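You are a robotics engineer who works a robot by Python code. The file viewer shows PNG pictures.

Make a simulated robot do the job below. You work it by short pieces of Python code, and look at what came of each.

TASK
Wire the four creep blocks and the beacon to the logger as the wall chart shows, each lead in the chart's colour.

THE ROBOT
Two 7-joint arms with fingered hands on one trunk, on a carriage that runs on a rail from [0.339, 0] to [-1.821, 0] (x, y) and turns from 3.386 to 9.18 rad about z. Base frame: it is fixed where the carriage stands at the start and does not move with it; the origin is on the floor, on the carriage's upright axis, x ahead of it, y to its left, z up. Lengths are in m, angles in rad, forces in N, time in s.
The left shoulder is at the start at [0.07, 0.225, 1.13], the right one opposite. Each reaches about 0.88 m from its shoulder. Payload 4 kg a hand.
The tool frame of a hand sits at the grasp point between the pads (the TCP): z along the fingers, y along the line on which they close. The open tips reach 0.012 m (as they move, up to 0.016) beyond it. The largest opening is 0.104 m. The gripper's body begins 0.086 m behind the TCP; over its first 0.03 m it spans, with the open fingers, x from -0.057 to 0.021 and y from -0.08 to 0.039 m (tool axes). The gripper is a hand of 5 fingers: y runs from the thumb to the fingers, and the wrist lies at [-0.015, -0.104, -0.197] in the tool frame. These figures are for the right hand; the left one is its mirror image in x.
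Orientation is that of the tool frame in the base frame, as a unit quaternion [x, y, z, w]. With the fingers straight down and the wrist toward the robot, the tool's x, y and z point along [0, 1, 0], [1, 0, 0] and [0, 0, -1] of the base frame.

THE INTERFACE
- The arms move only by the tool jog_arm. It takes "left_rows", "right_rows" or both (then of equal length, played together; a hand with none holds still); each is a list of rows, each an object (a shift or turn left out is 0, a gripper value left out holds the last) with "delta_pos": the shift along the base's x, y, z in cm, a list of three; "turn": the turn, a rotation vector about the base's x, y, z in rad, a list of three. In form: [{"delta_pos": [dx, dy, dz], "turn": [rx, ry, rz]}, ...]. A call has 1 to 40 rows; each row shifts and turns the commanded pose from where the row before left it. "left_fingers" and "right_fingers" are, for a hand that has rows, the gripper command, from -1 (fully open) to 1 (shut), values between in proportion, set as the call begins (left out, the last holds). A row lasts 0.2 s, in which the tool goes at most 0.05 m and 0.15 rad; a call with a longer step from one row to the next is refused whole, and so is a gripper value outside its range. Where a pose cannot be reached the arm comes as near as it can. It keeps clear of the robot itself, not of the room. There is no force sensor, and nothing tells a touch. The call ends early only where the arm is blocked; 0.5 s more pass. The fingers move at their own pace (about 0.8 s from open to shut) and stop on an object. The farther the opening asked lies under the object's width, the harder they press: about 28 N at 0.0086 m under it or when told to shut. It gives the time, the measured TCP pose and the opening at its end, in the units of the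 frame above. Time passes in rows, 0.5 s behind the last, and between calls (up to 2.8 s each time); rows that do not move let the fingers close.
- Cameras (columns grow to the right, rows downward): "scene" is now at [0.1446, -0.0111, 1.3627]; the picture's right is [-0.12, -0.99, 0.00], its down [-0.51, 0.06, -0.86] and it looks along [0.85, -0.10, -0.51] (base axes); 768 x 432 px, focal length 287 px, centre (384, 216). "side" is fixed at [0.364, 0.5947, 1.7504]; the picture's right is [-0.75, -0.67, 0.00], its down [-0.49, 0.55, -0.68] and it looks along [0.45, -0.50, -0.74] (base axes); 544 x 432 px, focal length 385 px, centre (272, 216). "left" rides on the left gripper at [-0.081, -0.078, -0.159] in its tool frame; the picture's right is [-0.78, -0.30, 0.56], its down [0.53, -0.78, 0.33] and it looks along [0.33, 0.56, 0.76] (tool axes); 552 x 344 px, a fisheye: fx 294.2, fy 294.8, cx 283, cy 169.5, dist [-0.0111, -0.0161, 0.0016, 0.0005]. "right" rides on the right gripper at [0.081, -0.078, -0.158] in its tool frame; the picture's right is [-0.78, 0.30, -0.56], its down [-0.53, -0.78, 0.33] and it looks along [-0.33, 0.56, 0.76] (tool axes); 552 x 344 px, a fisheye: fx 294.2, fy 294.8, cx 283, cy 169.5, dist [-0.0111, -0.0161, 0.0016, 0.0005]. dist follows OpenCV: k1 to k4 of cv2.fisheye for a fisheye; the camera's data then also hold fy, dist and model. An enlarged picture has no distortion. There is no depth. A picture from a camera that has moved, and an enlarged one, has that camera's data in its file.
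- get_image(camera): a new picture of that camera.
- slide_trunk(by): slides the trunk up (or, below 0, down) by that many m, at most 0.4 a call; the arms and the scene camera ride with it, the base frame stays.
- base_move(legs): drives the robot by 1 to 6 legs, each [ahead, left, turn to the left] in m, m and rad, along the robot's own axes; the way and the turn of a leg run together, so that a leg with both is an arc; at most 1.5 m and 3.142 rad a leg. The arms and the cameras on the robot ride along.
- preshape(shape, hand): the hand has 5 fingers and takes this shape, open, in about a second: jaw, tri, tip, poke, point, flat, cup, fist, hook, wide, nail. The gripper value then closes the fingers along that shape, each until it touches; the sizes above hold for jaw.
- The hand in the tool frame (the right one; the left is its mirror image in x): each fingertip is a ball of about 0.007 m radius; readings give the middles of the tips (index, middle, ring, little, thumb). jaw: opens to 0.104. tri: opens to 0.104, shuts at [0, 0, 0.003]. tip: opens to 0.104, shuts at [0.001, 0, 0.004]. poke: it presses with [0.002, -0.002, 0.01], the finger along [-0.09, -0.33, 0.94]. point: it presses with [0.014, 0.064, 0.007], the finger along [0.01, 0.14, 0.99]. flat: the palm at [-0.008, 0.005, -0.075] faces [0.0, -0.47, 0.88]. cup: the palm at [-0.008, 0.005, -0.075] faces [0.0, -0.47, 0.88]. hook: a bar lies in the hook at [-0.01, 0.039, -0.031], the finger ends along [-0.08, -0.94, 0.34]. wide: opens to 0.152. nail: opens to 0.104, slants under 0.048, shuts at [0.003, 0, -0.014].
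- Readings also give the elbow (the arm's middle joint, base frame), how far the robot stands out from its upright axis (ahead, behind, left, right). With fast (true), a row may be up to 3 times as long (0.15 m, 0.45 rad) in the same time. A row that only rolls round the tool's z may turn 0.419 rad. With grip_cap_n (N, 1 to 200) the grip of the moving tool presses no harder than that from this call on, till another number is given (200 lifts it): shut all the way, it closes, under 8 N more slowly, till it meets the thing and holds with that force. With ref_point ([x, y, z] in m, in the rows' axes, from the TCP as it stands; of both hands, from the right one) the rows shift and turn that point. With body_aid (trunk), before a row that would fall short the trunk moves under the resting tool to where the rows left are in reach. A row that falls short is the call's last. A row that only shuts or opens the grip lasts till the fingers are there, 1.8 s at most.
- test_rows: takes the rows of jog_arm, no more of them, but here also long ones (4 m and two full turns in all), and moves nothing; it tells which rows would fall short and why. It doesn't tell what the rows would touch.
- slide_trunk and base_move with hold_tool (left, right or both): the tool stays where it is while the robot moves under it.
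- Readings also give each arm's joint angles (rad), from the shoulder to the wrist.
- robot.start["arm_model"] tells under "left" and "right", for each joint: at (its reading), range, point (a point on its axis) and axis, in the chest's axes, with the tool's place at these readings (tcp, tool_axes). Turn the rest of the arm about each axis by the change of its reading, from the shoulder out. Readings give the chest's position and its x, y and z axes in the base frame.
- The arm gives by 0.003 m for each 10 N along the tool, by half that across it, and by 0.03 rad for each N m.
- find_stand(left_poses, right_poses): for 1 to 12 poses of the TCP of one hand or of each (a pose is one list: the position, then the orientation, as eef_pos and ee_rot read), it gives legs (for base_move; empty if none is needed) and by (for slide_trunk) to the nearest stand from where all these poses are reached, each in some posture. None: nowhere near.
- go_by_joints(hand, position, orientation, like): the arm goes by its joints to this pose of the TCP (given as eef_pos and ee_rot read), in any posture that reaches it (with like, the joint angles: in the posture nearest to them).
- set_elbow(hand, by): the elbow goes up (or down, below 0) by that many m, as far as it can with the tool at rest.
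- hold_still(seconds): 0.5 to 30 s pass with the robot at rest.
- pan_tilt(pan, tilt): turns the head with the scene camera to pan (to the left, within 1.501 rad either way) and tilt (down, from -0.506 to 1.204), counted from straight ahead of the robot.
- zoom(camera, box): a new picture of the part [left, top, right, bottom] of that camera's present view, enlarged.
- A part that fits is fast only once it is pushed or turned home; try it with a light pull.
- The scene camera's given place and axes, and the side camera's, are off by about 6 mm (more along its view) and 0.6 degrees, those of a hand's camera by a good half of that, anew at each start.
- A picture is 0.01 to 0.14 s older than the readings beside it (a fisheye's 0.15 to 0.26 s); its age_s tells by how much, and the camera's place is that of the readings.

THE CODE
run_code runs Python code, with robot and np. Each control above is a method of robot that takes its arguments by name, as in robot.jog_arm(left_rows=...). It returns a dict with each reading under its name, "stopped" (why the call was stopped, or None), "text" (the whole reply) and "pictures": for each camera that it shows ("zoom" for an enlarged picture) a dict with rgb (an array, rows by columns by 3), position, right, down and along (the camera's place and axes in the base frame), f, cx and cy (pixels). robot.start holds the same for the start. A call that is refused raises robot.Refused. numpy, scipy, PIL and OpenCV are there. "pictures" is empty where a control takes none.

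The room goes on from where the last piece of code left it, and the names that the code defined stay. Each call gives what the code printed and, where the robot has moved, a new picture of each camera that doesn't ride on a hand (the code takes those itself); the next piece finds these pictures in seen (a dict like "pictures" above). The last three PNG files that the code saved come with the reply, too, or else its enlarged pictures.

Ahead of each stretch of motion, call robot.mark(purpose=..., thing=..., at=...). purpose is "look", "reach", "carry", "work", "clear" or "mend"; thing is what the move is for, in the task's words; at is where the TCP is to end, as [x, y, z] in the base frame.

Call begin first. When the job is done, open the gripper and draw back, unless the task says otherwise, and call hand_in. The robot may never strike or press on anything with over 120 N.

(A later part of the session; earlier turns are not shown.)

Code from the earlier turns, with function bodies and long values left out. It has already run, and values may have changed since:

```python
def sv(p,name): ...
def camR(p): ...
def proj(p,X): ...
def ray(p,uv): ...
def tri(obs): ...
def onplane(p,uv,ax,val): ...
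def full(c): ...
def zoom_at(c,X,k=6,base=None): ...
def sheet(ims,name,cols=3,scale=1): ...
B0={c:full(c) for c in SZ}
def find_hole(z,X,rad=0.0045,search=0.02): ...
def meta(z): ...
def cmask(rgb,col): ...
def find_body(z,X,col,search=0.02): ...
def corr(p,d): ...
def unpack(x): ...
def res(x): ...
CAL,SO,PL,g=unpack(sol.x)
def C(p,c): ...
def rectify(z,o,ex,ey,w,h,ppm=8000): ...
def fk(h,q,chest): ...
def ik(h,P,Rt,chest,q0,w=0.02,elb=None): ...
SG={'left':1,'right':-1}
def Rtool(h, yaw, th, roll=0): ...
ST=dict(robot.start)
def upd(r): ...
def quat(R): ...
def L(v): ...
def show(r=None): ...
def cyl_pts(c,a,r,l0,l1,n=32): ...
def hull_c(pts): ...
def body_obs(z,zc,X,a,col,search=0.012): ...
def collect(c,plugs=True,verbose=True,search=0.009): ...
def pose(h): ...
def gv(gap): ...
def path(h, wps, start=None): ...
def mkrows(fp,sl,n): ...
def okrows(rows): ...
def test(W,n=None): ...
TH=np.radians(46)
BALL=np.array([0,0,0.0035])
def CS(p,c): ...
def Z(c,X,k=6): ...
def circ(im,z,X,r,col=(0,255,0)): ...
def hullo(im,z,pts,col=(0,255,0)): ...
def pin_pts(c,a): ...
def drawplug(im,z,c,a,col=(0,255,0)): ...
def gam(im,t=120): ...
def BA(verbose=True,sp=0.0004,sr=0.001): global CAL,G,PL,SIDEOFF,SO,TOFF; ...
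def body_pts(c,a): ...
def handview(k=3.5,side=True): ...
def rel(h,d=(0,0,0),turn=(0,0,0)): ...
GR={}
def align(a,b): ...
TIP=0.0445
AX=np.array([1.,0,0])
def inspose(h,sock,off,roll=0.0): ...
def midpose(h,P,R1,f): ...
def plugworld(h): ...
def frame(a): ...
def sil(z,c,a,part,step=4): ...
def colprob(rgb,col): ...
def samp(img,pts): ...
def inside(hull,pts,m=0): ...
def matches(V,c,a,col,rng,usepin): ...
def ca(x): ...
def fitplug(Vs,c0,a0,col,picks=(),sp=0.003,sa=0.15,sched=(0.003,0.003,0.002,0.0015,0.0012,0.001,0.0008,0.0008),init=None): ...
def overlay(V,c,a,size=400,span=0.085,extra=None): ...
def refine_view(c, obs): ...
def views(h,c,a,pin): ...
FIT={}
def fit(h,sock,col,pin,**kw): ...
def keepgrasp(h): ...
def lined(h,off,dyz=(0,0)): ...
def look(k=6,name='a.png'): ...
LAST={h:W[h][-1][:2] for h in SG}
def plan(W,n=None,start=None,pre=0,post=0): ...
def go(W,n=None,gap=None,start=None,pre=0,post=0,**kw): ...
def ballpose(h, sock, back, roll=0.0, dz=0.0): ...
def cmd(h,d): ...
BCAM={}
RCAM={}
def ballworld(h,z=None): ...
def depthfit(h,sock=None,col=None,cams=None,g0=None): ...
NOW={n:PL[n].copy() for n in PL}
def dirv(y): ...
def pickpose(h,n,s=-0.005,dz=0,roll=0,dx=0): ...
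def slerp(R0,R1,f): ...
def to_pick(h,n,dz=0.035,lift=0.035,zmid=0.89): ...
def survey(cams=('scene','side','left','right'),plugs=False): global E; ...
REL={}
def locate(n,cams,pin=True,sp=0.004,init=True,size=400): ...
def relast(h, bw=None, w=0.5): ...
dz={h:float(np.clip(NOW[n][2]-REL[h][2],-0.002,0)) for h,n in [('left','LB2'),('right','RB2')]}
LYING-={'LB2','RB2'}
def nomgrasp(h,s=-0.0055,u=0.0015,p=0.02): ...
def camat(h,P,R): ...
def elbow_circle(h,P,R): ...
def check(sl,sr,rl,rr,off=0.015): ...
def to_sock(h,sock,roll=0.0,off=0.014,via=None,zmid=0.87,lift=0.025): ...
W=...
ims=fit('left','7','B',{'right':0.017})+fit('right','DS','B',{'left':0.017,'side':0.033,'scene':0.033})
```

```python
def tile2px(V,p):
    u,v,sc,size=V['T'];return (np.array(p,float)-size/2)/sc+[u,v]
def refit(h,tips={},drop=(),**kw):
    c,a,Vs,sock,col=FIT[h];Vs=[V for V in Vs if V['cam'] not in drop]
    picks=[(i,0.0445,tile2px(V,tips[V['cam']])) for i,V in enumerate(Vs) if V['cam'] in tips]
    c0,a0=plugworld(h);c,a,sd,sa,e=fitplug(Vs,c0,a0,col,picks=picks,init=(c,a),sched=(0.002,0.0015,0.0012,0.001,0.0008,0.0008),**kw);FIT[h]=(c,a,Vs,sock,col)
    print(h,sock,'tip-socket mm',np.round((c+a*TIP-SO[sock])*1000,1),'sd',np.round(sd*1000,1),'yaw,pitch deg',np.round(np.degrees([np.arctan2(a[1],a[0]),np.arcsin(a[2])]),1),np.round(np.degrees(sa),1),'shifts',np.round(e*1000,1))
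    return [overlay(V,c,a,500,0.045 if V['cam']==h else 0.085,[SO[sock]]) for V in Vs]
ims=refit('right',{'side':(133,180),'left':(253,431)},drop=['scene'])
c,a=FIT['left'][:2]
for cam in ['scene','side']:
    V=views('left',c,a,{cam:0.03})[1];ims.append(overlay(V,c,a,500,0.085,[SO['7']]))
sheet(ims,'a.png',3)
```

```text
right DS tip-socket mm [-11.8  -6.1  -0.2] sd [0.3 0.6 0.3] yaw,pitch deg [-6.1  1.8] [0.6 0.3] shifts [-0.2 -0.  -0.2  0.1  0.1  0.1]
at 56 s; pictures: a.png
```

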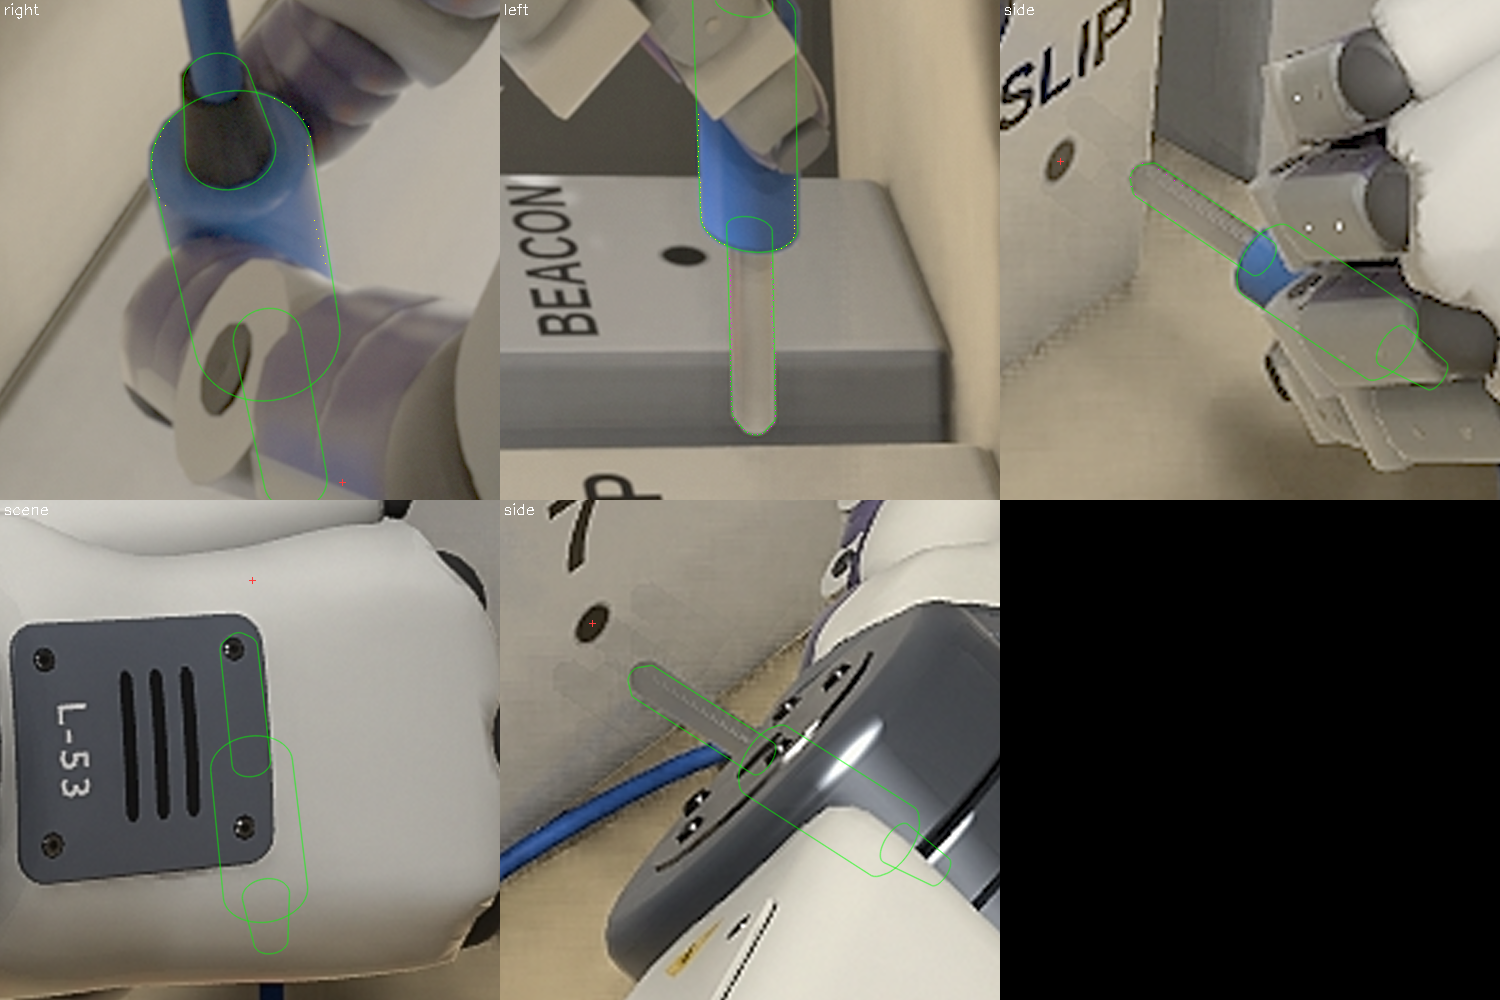

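```python
def sync(h):
    # take the command to be where the fit's own view puts the hand
    V=FIT[h][2][0];bw=ballworld(h,V['z0']);relast(h,bw,0.7)
def lined(h,off,dyz=(0,0)):
    c,a,_,sock,_=FIT[h];P,R=LAST[h];Q=align(a,AX);c2=SO[sock]-AX*(off+TIP)+[0,dyz[0],dyz[1]]
    return c2+Q@(P-c),Q@R
def start_in(hands=('left','right'),depth=0.019,what=''):
    for h in hands: sync(h);keepgrasp(h)
    W={h:[lined(h,0.005,(0,0.0004))+(2.2,),lined(h,-0.002,(0,0.0004))+(1.3,),lined(h,-depth,(0,0.0002))+(1.8,)] for h in hands}
    robot.mark(purpose='work',thing=what,at=L(W[hands[0]][-1][0]))
    go(W,n=9,start=dict(LAST))
    survey()
    return {h:depthfit(h) for h in hands}
D=start_in(what='second blue lead into logger 7 and D SLIP');look()
```

```text
left err mm [-2.7 -2.4  4.5] mrad [-0. -2.  1.] gap 0.0049 elb [0.7327, 0.2737, 1.193] tips [-0.0015, 0.005, 0.0032] [-0.0003, -0.0071, 0.0018]
right err mm [-4.2 -0.   1.5] mrad [-0. -1.  2.] gap 0.0076 elb [0.6155, -0.4835, 1.0701] tips [0.0011, 0.0097, 0.0044] [0.0007, -0.0131, 0.0024]
t 58.3 out [0.74, 2.373, 0.354, 0.547] chest [0.3304, -0.0001, 1.1287]
seen {'scene': 7, 'side': 10, 'left': 6, 'right': 5}
left 7 body to panel mm 18.4 sd 0.4 yaw,pitch [-0.2  2.8] yz [-0.1 -1.8] tips from rear face [18.5 -2.5 10.2]
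right DS body to panel mm 13.3 sd 0.4 yaw,pitch [-0.   0.7] yz [-0.4  0.3] tips from rear face [9.5 1.5 2.1]
at 58 s; pictures: scene, side, a.png
```

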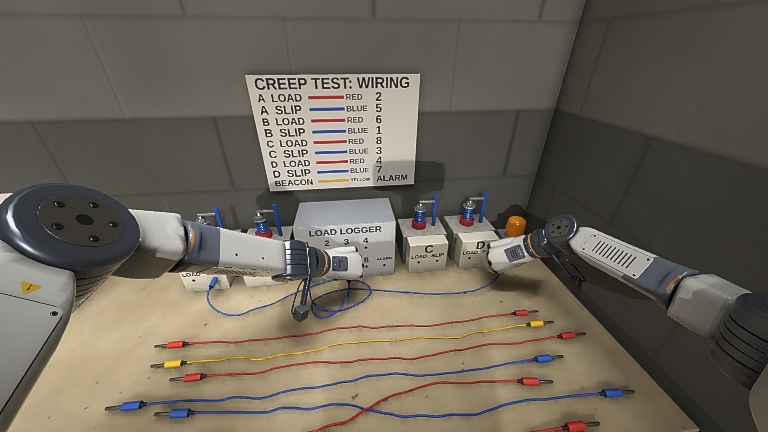

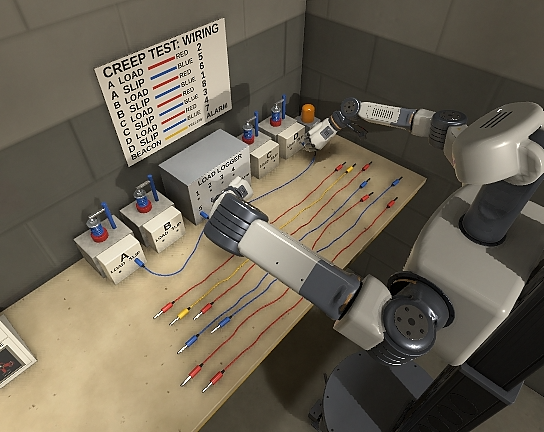

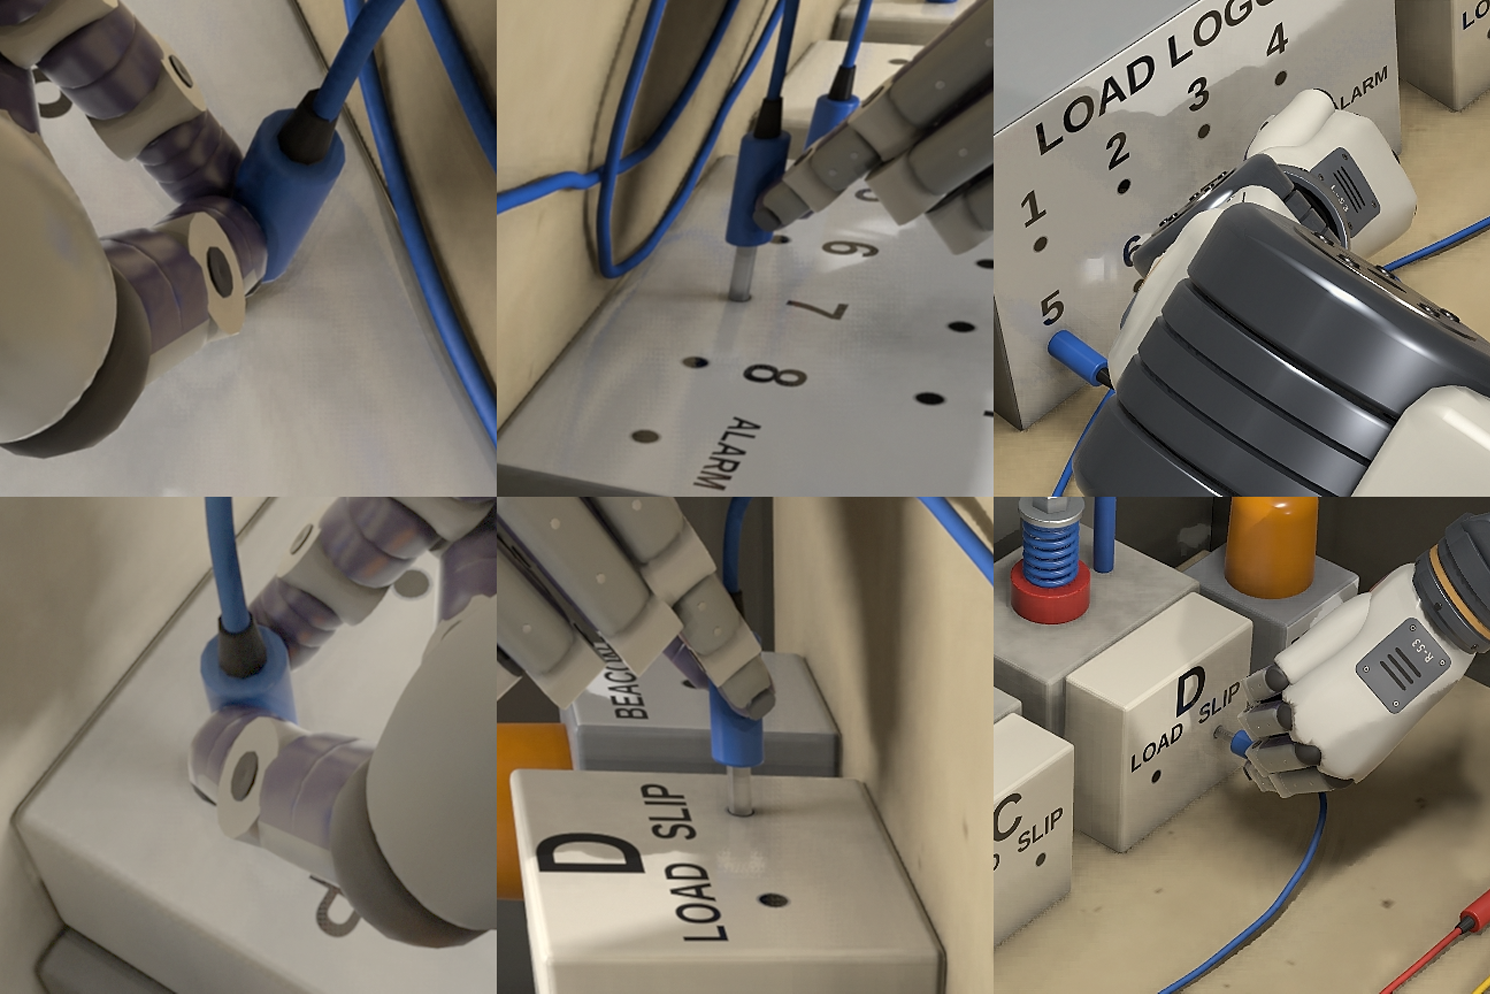

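```python
show()
ROLL={'left':0.0,'right':0.25}
def behind(D,hands=('left','right'),what='',sag={}):
    W={h:[ballpose(h,FIT[h][3],D[h][0]+0.030+0.008,ROLL[h],0.0005-sag.get(h,0.0005))] for h in hands}
    robot.mark(purpose='work',thing=what,at=L(W[hands[0]][-1][0]))
    go(W,n=3,gap=0.019,start=dict(LAST),pre=2)
    survey()
    return {h:depthfit(h,g0=max(D[h][0],0)) for h in hands}
D=behind(D,what='second blue lead into logger 7 and D SLIP',sag={'left':0.002});look();show()
```

```text
left tcp [1.0544 0.0069 0.8507] gap 0.0049 q [ 1.819  0.19  -2.503  1.26   1.23   0.161 -0.138] elb [0.7327 0.2737 1.193 ]
right tcp [ 1.0504 -0.3906  0.8458] gap 0.0076 q [ 1.3    0.906 -1.457  1.021  2.135 -0.833 -2.251] elb [ 0.6155 -0.4835  1.0701]
t 58.3 out [0.74, 2.373, 0.354, 0.547] chest [0.3304, -0.0001, 1.1287]
left err mm [-0.3 -1.5  0.8] mrad [-3. -1. -3.] gap 0.0183 elb [0.7226, 0.3451, 1.1216] tips [0.0003, 0.0168, 0.0037] [-0.0002, -0.0179, 0.0038]
right err mm [-1.6 -1.5  1.4] mrad [ 7. -4.  4.] gap 0.0208 elb [0.5905, -0.5003, 1.0755] tips [0.0014, 0.0169, 0.0035] [0.0007, -0.0169, 0.0035]
t 61.0 out [0.722, 2.373, 0.428, 0.564] chest [0.3309, -0.0002, 1.1303]
seen {'scene': 9, 'side': 12, 'left': 7, 'right': 8}
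left 7 body to panel mm 18.6 sd 0.4 yaw,pitch [0.5 1.3] yz [-0.1 -0.5] tips from rear face [-6.8 -1.3 -0.7]
right DS body to panel mm 13.2 sd 0.4 yaw,pitch [-0.6  1.5] yz [-0.  -0.5] tips from rear face [-6.7 -0.9  0.3]
left tcp [1.0306 0.0081 0.841 ] gap 0.0183 q [ 1.569  0.424 -2.005  1.414  0.923 -0.216 -0.241] elb [0.7226 0.3451 1.1216]
right tcp [ 1.0341 -0.3934  0.8432] gap 0.0208 q [ 1.304  0.997 -1.511  1.203  2.044 -0.674 -2.053] elb [ 0.5905 -0.5003  1.0755]
t 61.0 out [0.722, 2.373, 0.428, 0.564] chest [0.3309, -0.0002, 1.1303]
at 61 s; pictures: scene, side, a.png
```

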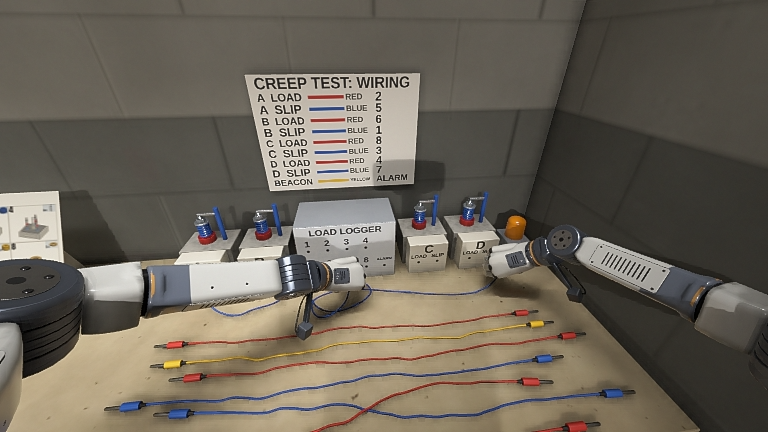

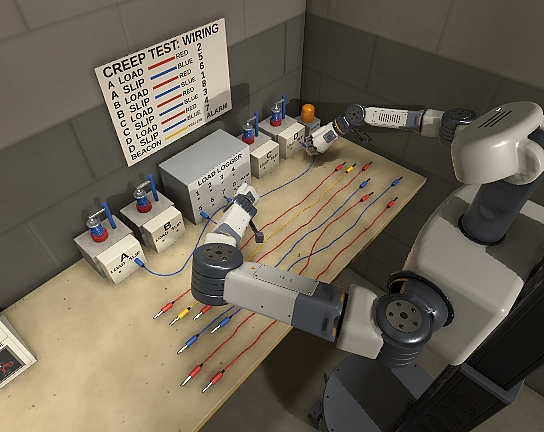

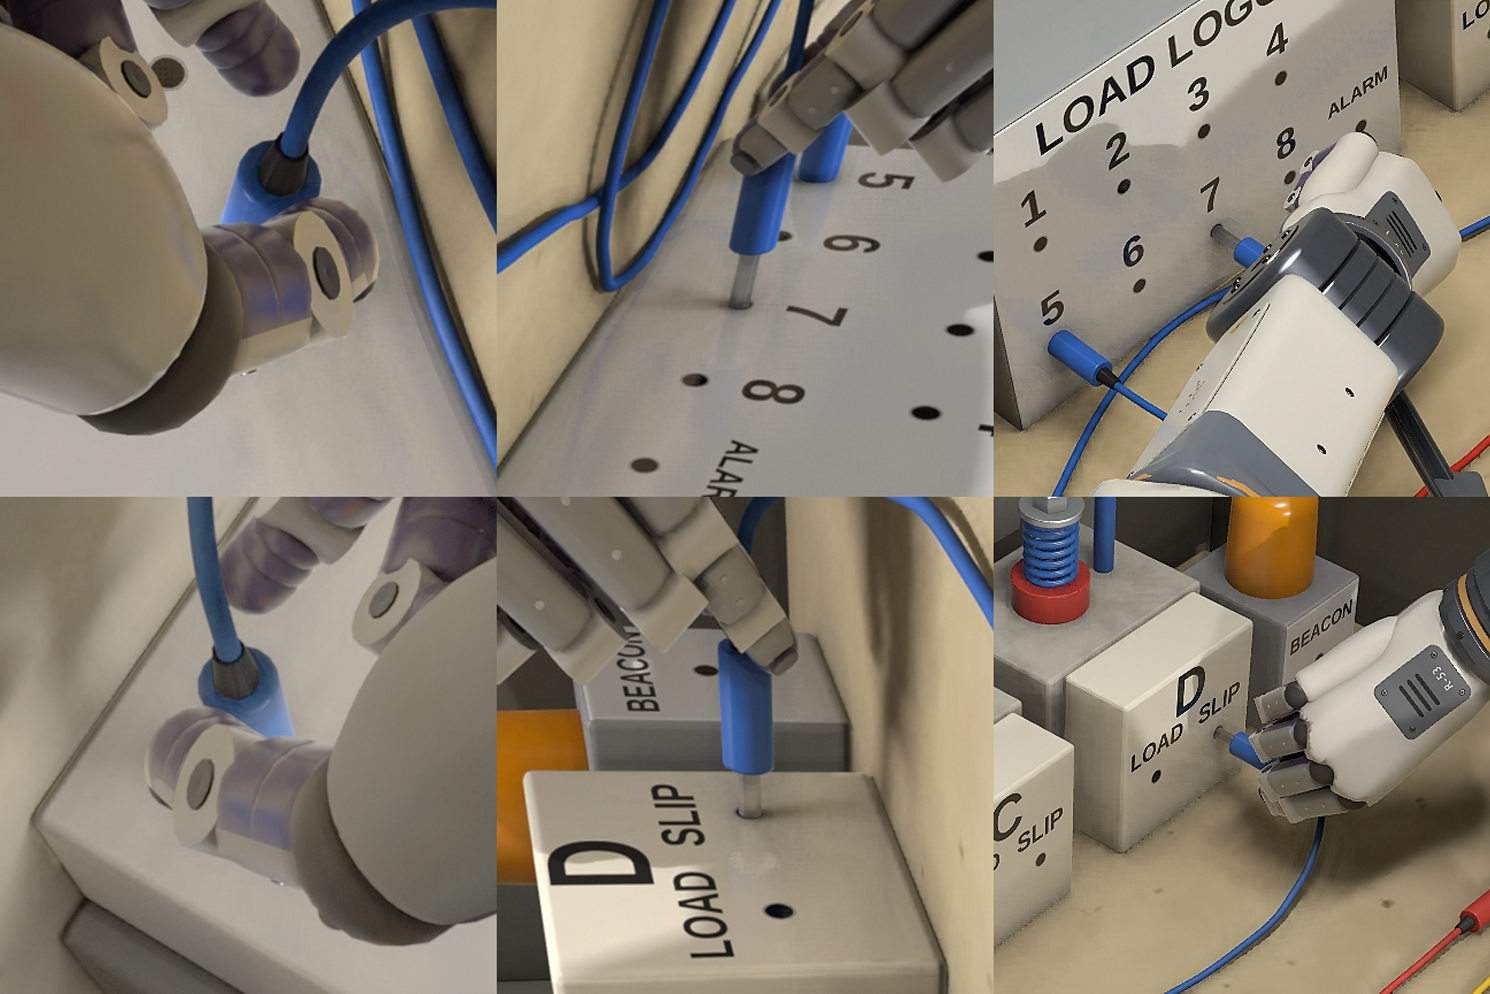

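```python
robot.mark(purpose='mend',thing='left arm posture for pressing the plug into logger 7',at=L(pose('left')[0]))
r=upd(robot.set_elbow(hand='left',by=-0.09));show()
survey();D={h:depthfit(h,g0=D[h][0]) for h in SG}
```

```text
left tcp [1.0306 0.0081 0.8409] gap 0.0183 q [ 1.246  0.476 -1.497  1.412  1.052 -0.483 -0.749] elb [0.6994 0.3583 1.0325]
right tcp [ 1.0341 -0.3935  0.843 ] gap 0.0208 q [ 1.302  0.997 -1.511  1.203  2.046 -0.674 -2.054] elb [ 0.5923 -0.5011  1.0757]
t 62.3 out [0.722, 2.373, 0.433, 0.564] chest [0.3306, 0.0004, 1.1291]
seen {'scene': 10, 'side': 13, 'left': 7, 'right': 8}
left 7 body to panel mm 18.6 sd 0.4 yaw,pitch [0.5 1.4] yz [-0.1 -0.5] tips from rear face [-7.  -0.4 -1.5]
right DS body to panel mm 13.2 sd 0.4 yaw,pitch [-0.6  1.5] yz [-0.  -0.5] tips from rear face [-7.  -1.6  0.3]
at 62 s; pictures: scene, side, 1909_zoom.png, 1912_zoom.png, 1915_zoom.png
```

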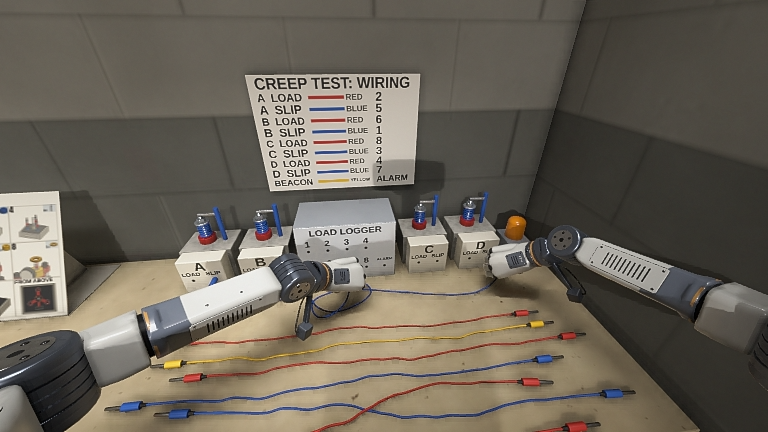

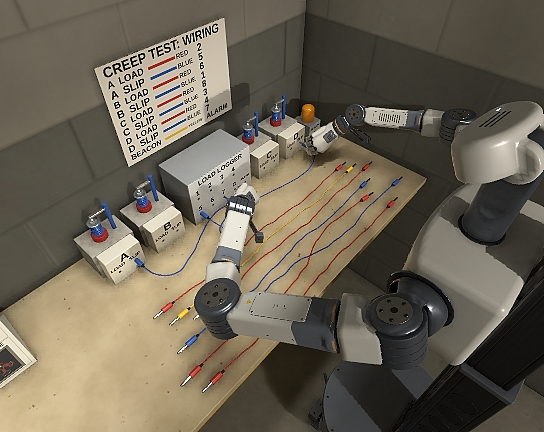

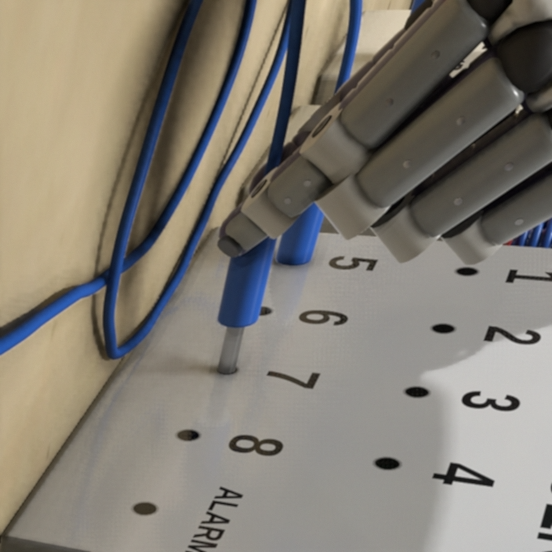

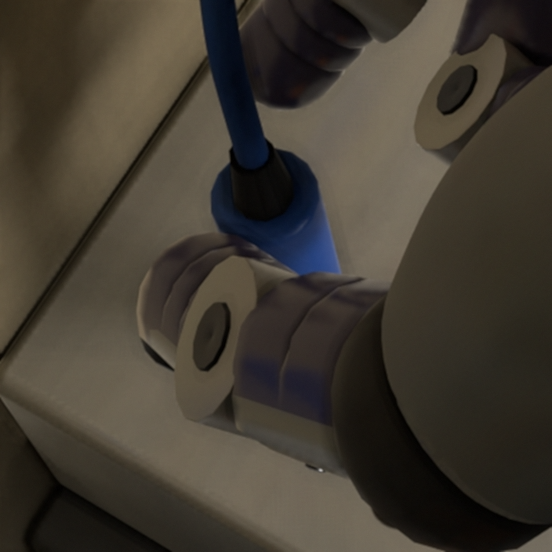

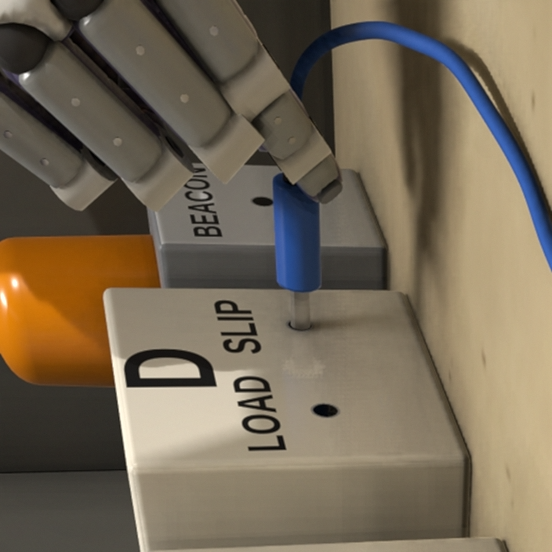

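```python
def press(D,hands=('left','right'),what='',over=0.0065,uz=0.0011):
    W={}
    for h in hands:
        gap,_,b=D[h];dy=-0.8*b[1];dz=uz-b[2];dx=-0.0042-b[0]+gap+0.0007+over
        W[h]=[cmd(h,(0,dy,dz))+(1.6,),cmd(h,(0.002,dy,dz))+(1.0,),cmd(h,(dx,dy,dz+0.0004))+(4.0,)]
    robot.mark(purpose='work',thing=what,at=L(W[hands[0]][-1][0]))
    go(W,n=9,gap=0.006,start=dict(LAST),grip_cap_n=20)
    survey()
    return {h:depthfit(h) for h in hands}
D=press(D,what='second blue lead into logger 7 and D SLIP');look();show()
```

```text
left err mm [-7.6 -2.1  0.6] mrad [-1.  8. -7.] gap 0.0078 elb [0.709, 0.3448, 1.0394] tips [-0.0021, 0.0073, 0.0029] [-0.004, -0.0101, 0.0026]
right err mm [-8.3  0.2 -2.8] mrad [7. 7. 3.] gap 0.0059 elb [0.6116, -0.4904, 1.0727] tips [0.0024, 0.0064, 0.0026] [0.0025, -0.0108, 0.0028]
t 65.4 out [0.737, 2.373, 0.418, 0.55] chest [0.329, 0.0007, 1.131]
seen {'scene': 10, 'side': 11, 'left': 5, 'right': 7}
left 7 body to panel mm 3.9 sd 0.5 yaw,pitch [0.3 0. ] yz [-0.1  0.5] tips from rear face [-1.2 -1.4  0.4]
right DS body to panel mm 3.7 sd 0.5 yaw,pitch [-0.   0.2] yz [-0.2  0.6] tips from rear face [-0.6  1.  -2.7]
left tcp [1.0519 0.0079 0.8438] gap 0.0078 q [ 1.276  0.431 -1.515  1.295  1.215 -0.459 -0.897] elb [0.709  0.3448 1.0394]
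right tcp [ 1.0505 -0.3904  0.8402] gap 0.0059 q [ 1.297  0.925 -1.485  1.091  2.059 -0.717 -2.093] elb [ 0.6116 -0.4904  1.0727]
t 65.4 out [0.737, 2.373, 0.418, 0.55] chest [0.329, 0.0007, 1.131]
at 65 s; pictures: scene, side, a.png
```

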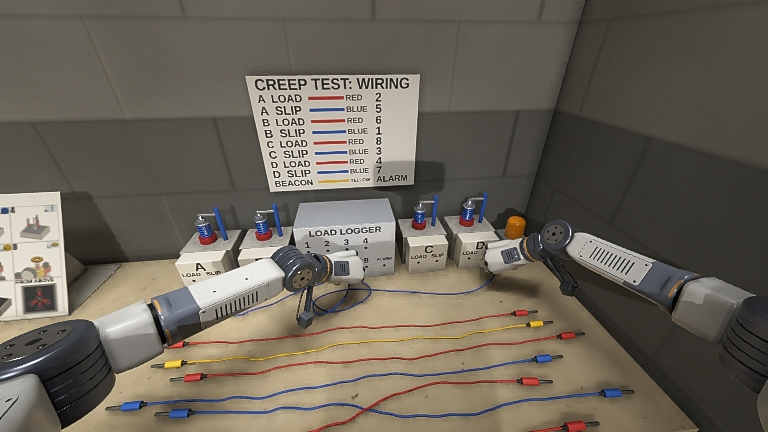

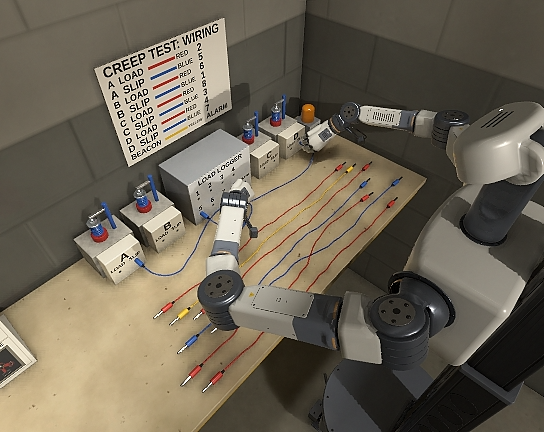

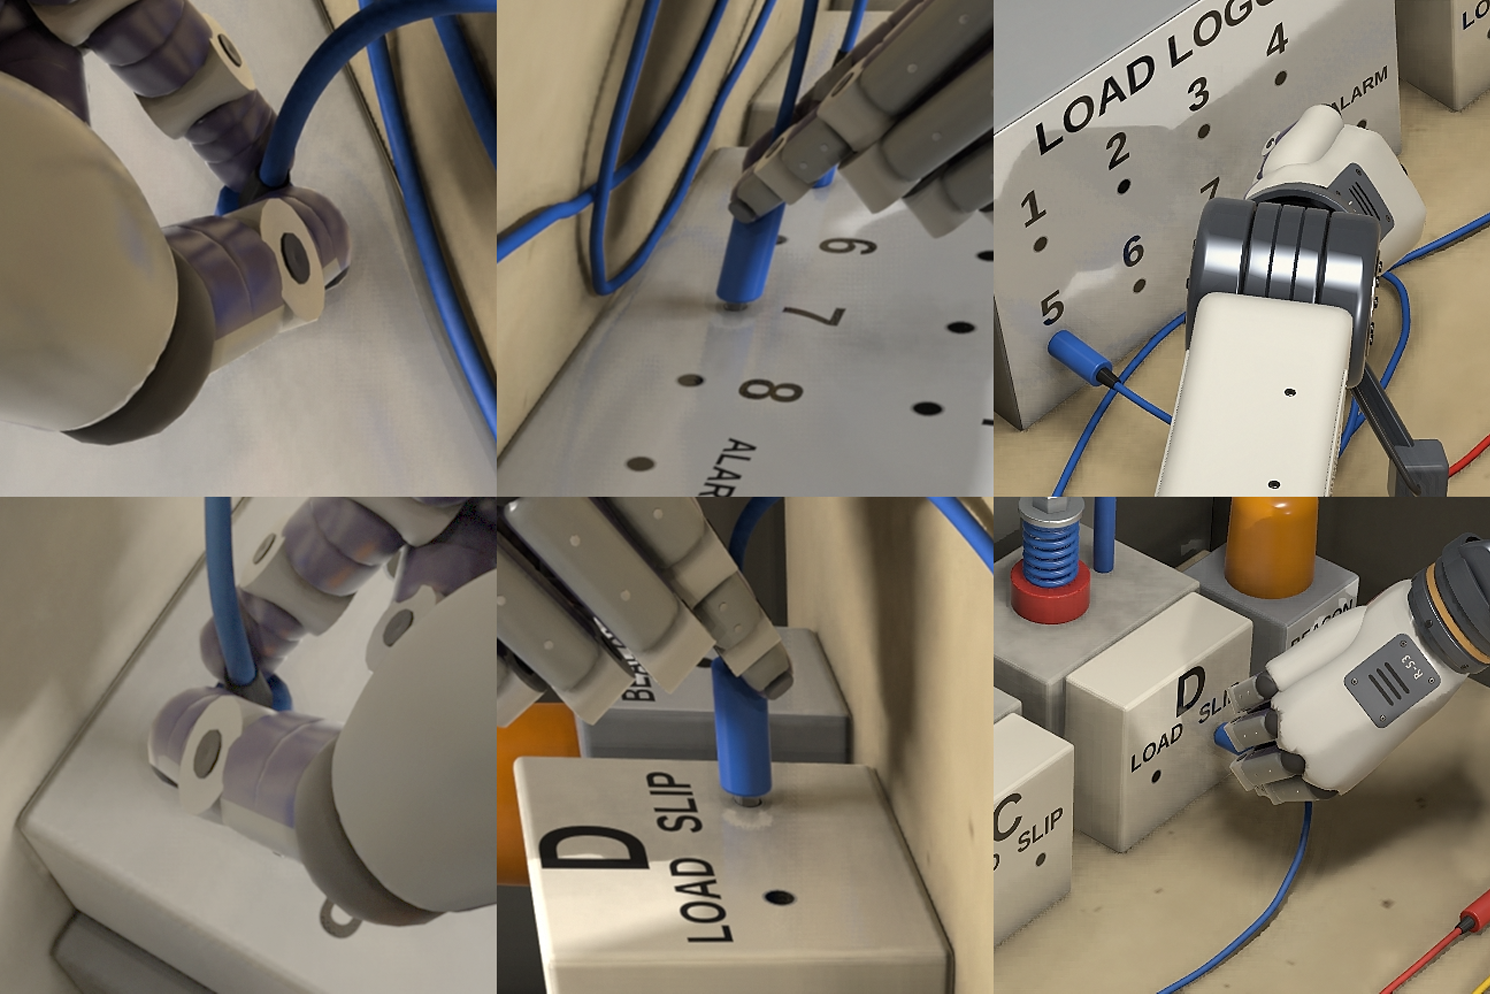

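```python
survey();D={h:depthfit(h) for h in SG};look()
```

```text
seen {'scene': 10, 'side': 11, 'left': 5, 'right': 7}
left 7 body to panel mm 3.9 sd 0.5 yaw,pitch [ 0.3 -0. ] yz [-0.1  0.5] tips from rear face [-1.2 -1.4  0.4]
right DS body to panel mm 3.7 sd 0.5 yaw,pitch [-0.   0.2] yz [-0.2  0.6] tips from rear face [-0.6  1.  -2.7]
at 65 s; pictures: a.png
```

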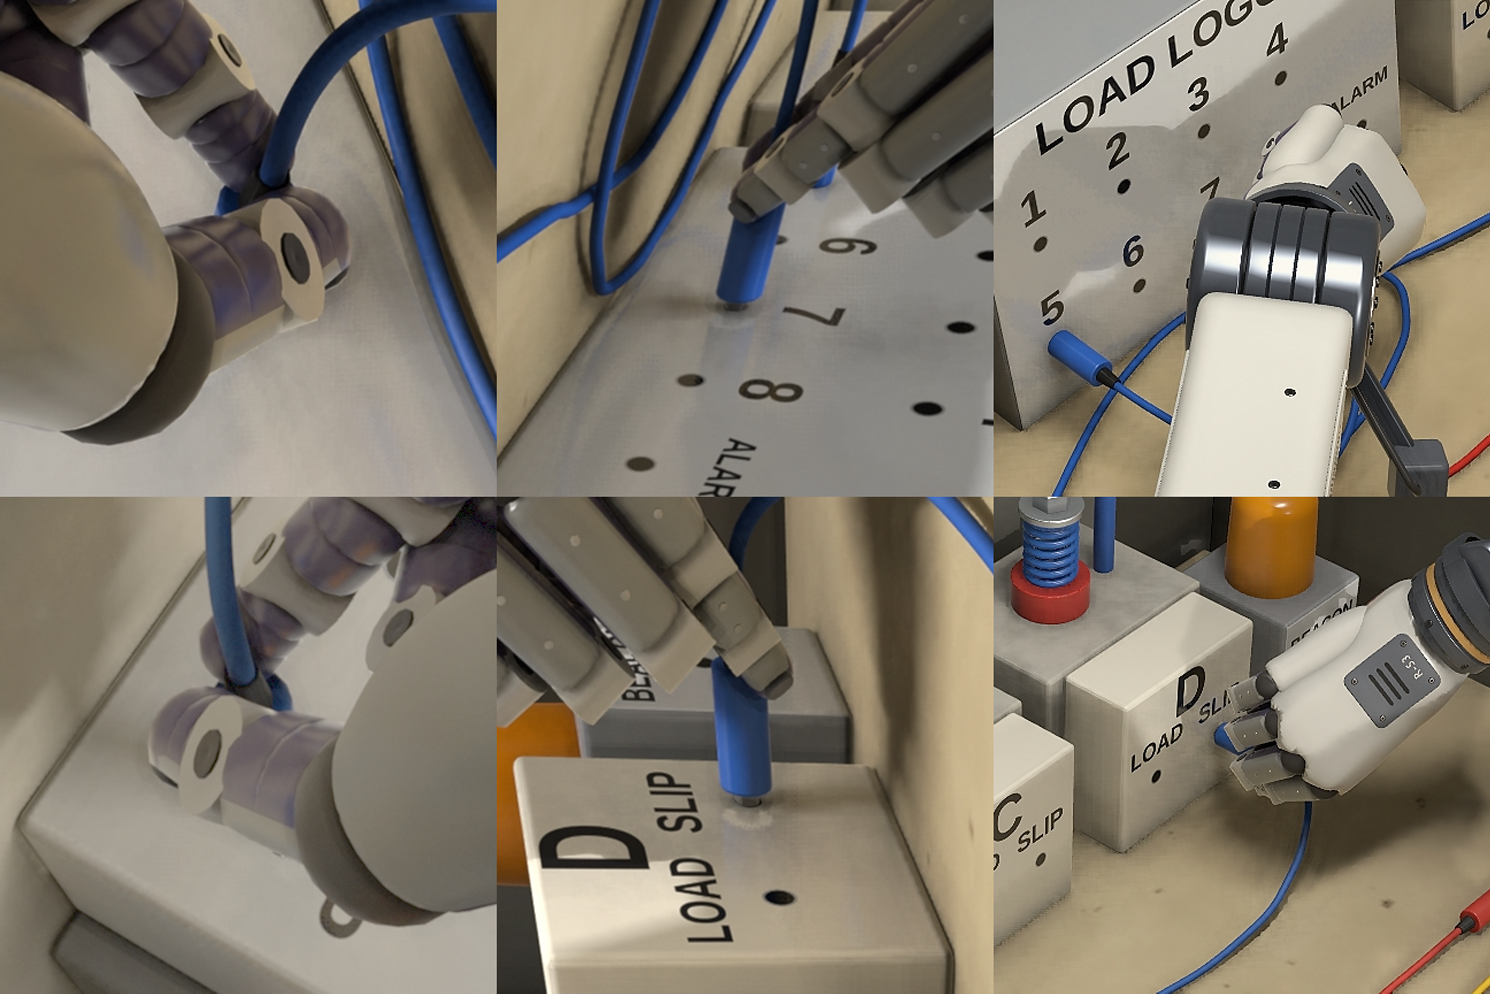

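```python
W={h:[cmd(h,(0.0045,0,0))] for h in SG}
robot.mark(purpose='work',thing='second blue lead into logger 7 and D SLIP',at=L(W['left'][-1][0]))
go(W,n=3,start=dict(LAST))
survey();D={h:depthfit(h) for h in SG};look()
```

```text
left err mm [-7.6 -1.5  1.5] mrad [-1.  8. -7.] gap 0.0066 elb [0.7106, 0.3433, 1.0418] tips [-0.0021, 0.0073, 0.0029] [-0.004, -0.0101, 0.0026]
right err mm [-9.2 -1.2 -1.6] mrad [6. 4. 5.] gap 0.0059 elb [0.6124, -0.4848, 1.0714] tips [0.0013, 0.0073, 0.0026] [0.0025, -0.0108, 0.0028]
t 66.5 out [0.74, 2.373, 0.416, 0.548] chest [0.3283, 0.0005, 1.1298]
seen {'scene': 8, 'side': 11, 'left': 6, 'right': 6}
left 7 body to panel mm -0.7 sd 0.5 yaw,pitch [0.3 0.1] yz [-0.1  0.5] tips from rear face [-1.5 -1.3  0.9]
right DS body to panel mm -0.1 sd 0.4 yaw,pitch [-0.  -0.2] yz [-0.2  0.7] tips from rear face [-0.8  0.9 -2.4]
at 66 s; pictures: scene, side, a.png
```

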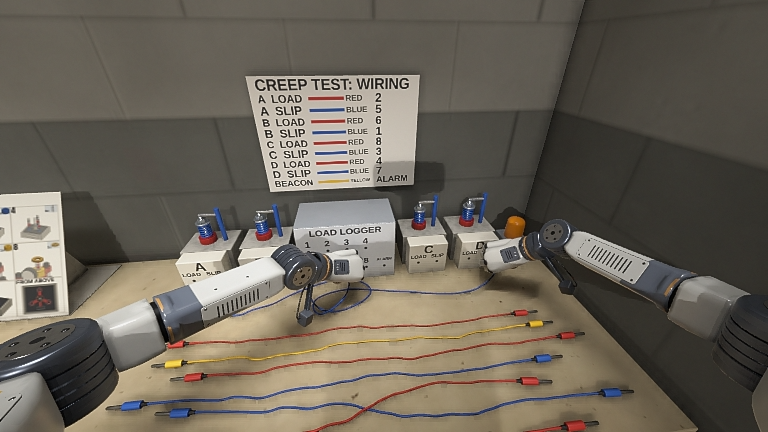

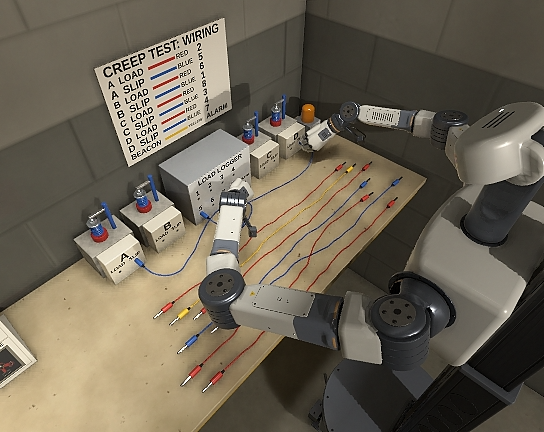

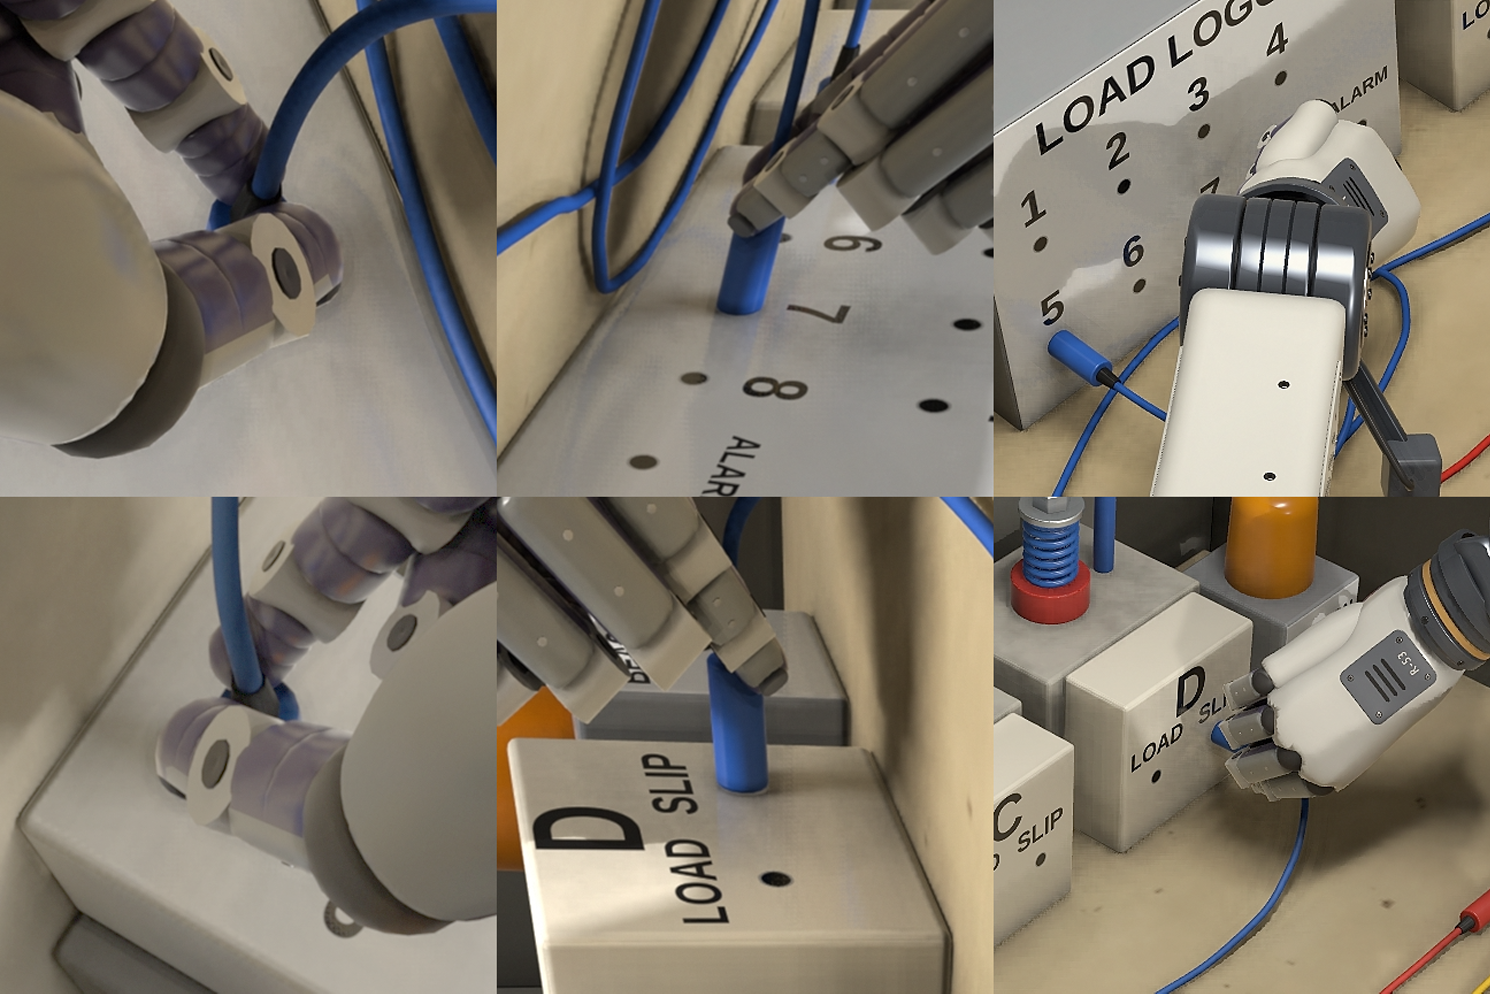

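```python
def seat_pull(hands=('left','right'),more=0.0,back=0.016,what=''):
    robot.mark(purpose='work',thing=what,at=L(LAST[hands[0]][0]-AX*back))
    if more: go({h:[cmd(h,(more,0,0))] for h in hands},n=1,start=dict(LAST))
    go({h:[cmd(h,(-back,0,0))] for h in hands},n=3,start=dict(LAST))
    survey();return {h:depthfit(h) for h in hands}
D=seat_pull(more=0.0025,back=0.0155,what='seat and light pull on the second blue lead');look()
```

```text
left err mm [-11.4  -2.5  -0.2] mrad [-1.  8. -7.] gap 0.0055 elb [0.7112, 0.3399, 1.0382] tips [-0.0021, 0.0073, 0.0029] [-0.0044, -0.0112, 0.0028]
right err mm [-10.9   0.5  -1.7] mrad [3. 7. 6.] gap 0.0059 elb [0.6131, -0.4835, 1.0677] tips [0.0021, 0.0068, 0.003] [0.0025, -0.0108, 0.0028]
t 67.2 out [0.741, 2.373, 0.414, 0.547] chest [0.328, -0.0006, 1.1306]
left err mm [ 0.2 -0.4  0.5] mrad [-2. -1. -1.] gap 0.003 elb [0.7074, 0.3473, 1.0378] tips [-0.0012, 0.0089, 0.0039] [-0.0001, -0.0098, 0.0032]
right err mm [-1.1 -0.8  0.6] mrad [ 6. -4.  1.] gap 0.0055 elb [0.6033, -0.4925, 1.0711] tips [0.0017, 0.009, 0.0046] [0.0001, -0.0107, 0.003]
t 68.7 out [0.736, 2.373, 0.423, 0.555] chest [0.3319, 0.0002, 1.1301]
seen {'scene': 10, 'side': 11, 'left': 6, 'right': 7}
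left 7 body to panel mm -0.7 sd 0.4 yaw,pitch [0.2 0.2] yz [0.1 0.4] tips from rear face [-5.4  0.6  0.9]
right DS body to panel mm -0.7 sd 0.4 yaw,pitch [ 0.2 -0.2] yz [-0.4  0.4] tips from rear face [-6.   0.6  0.3]
at 69 s; pictures: scene, side, a.png
```

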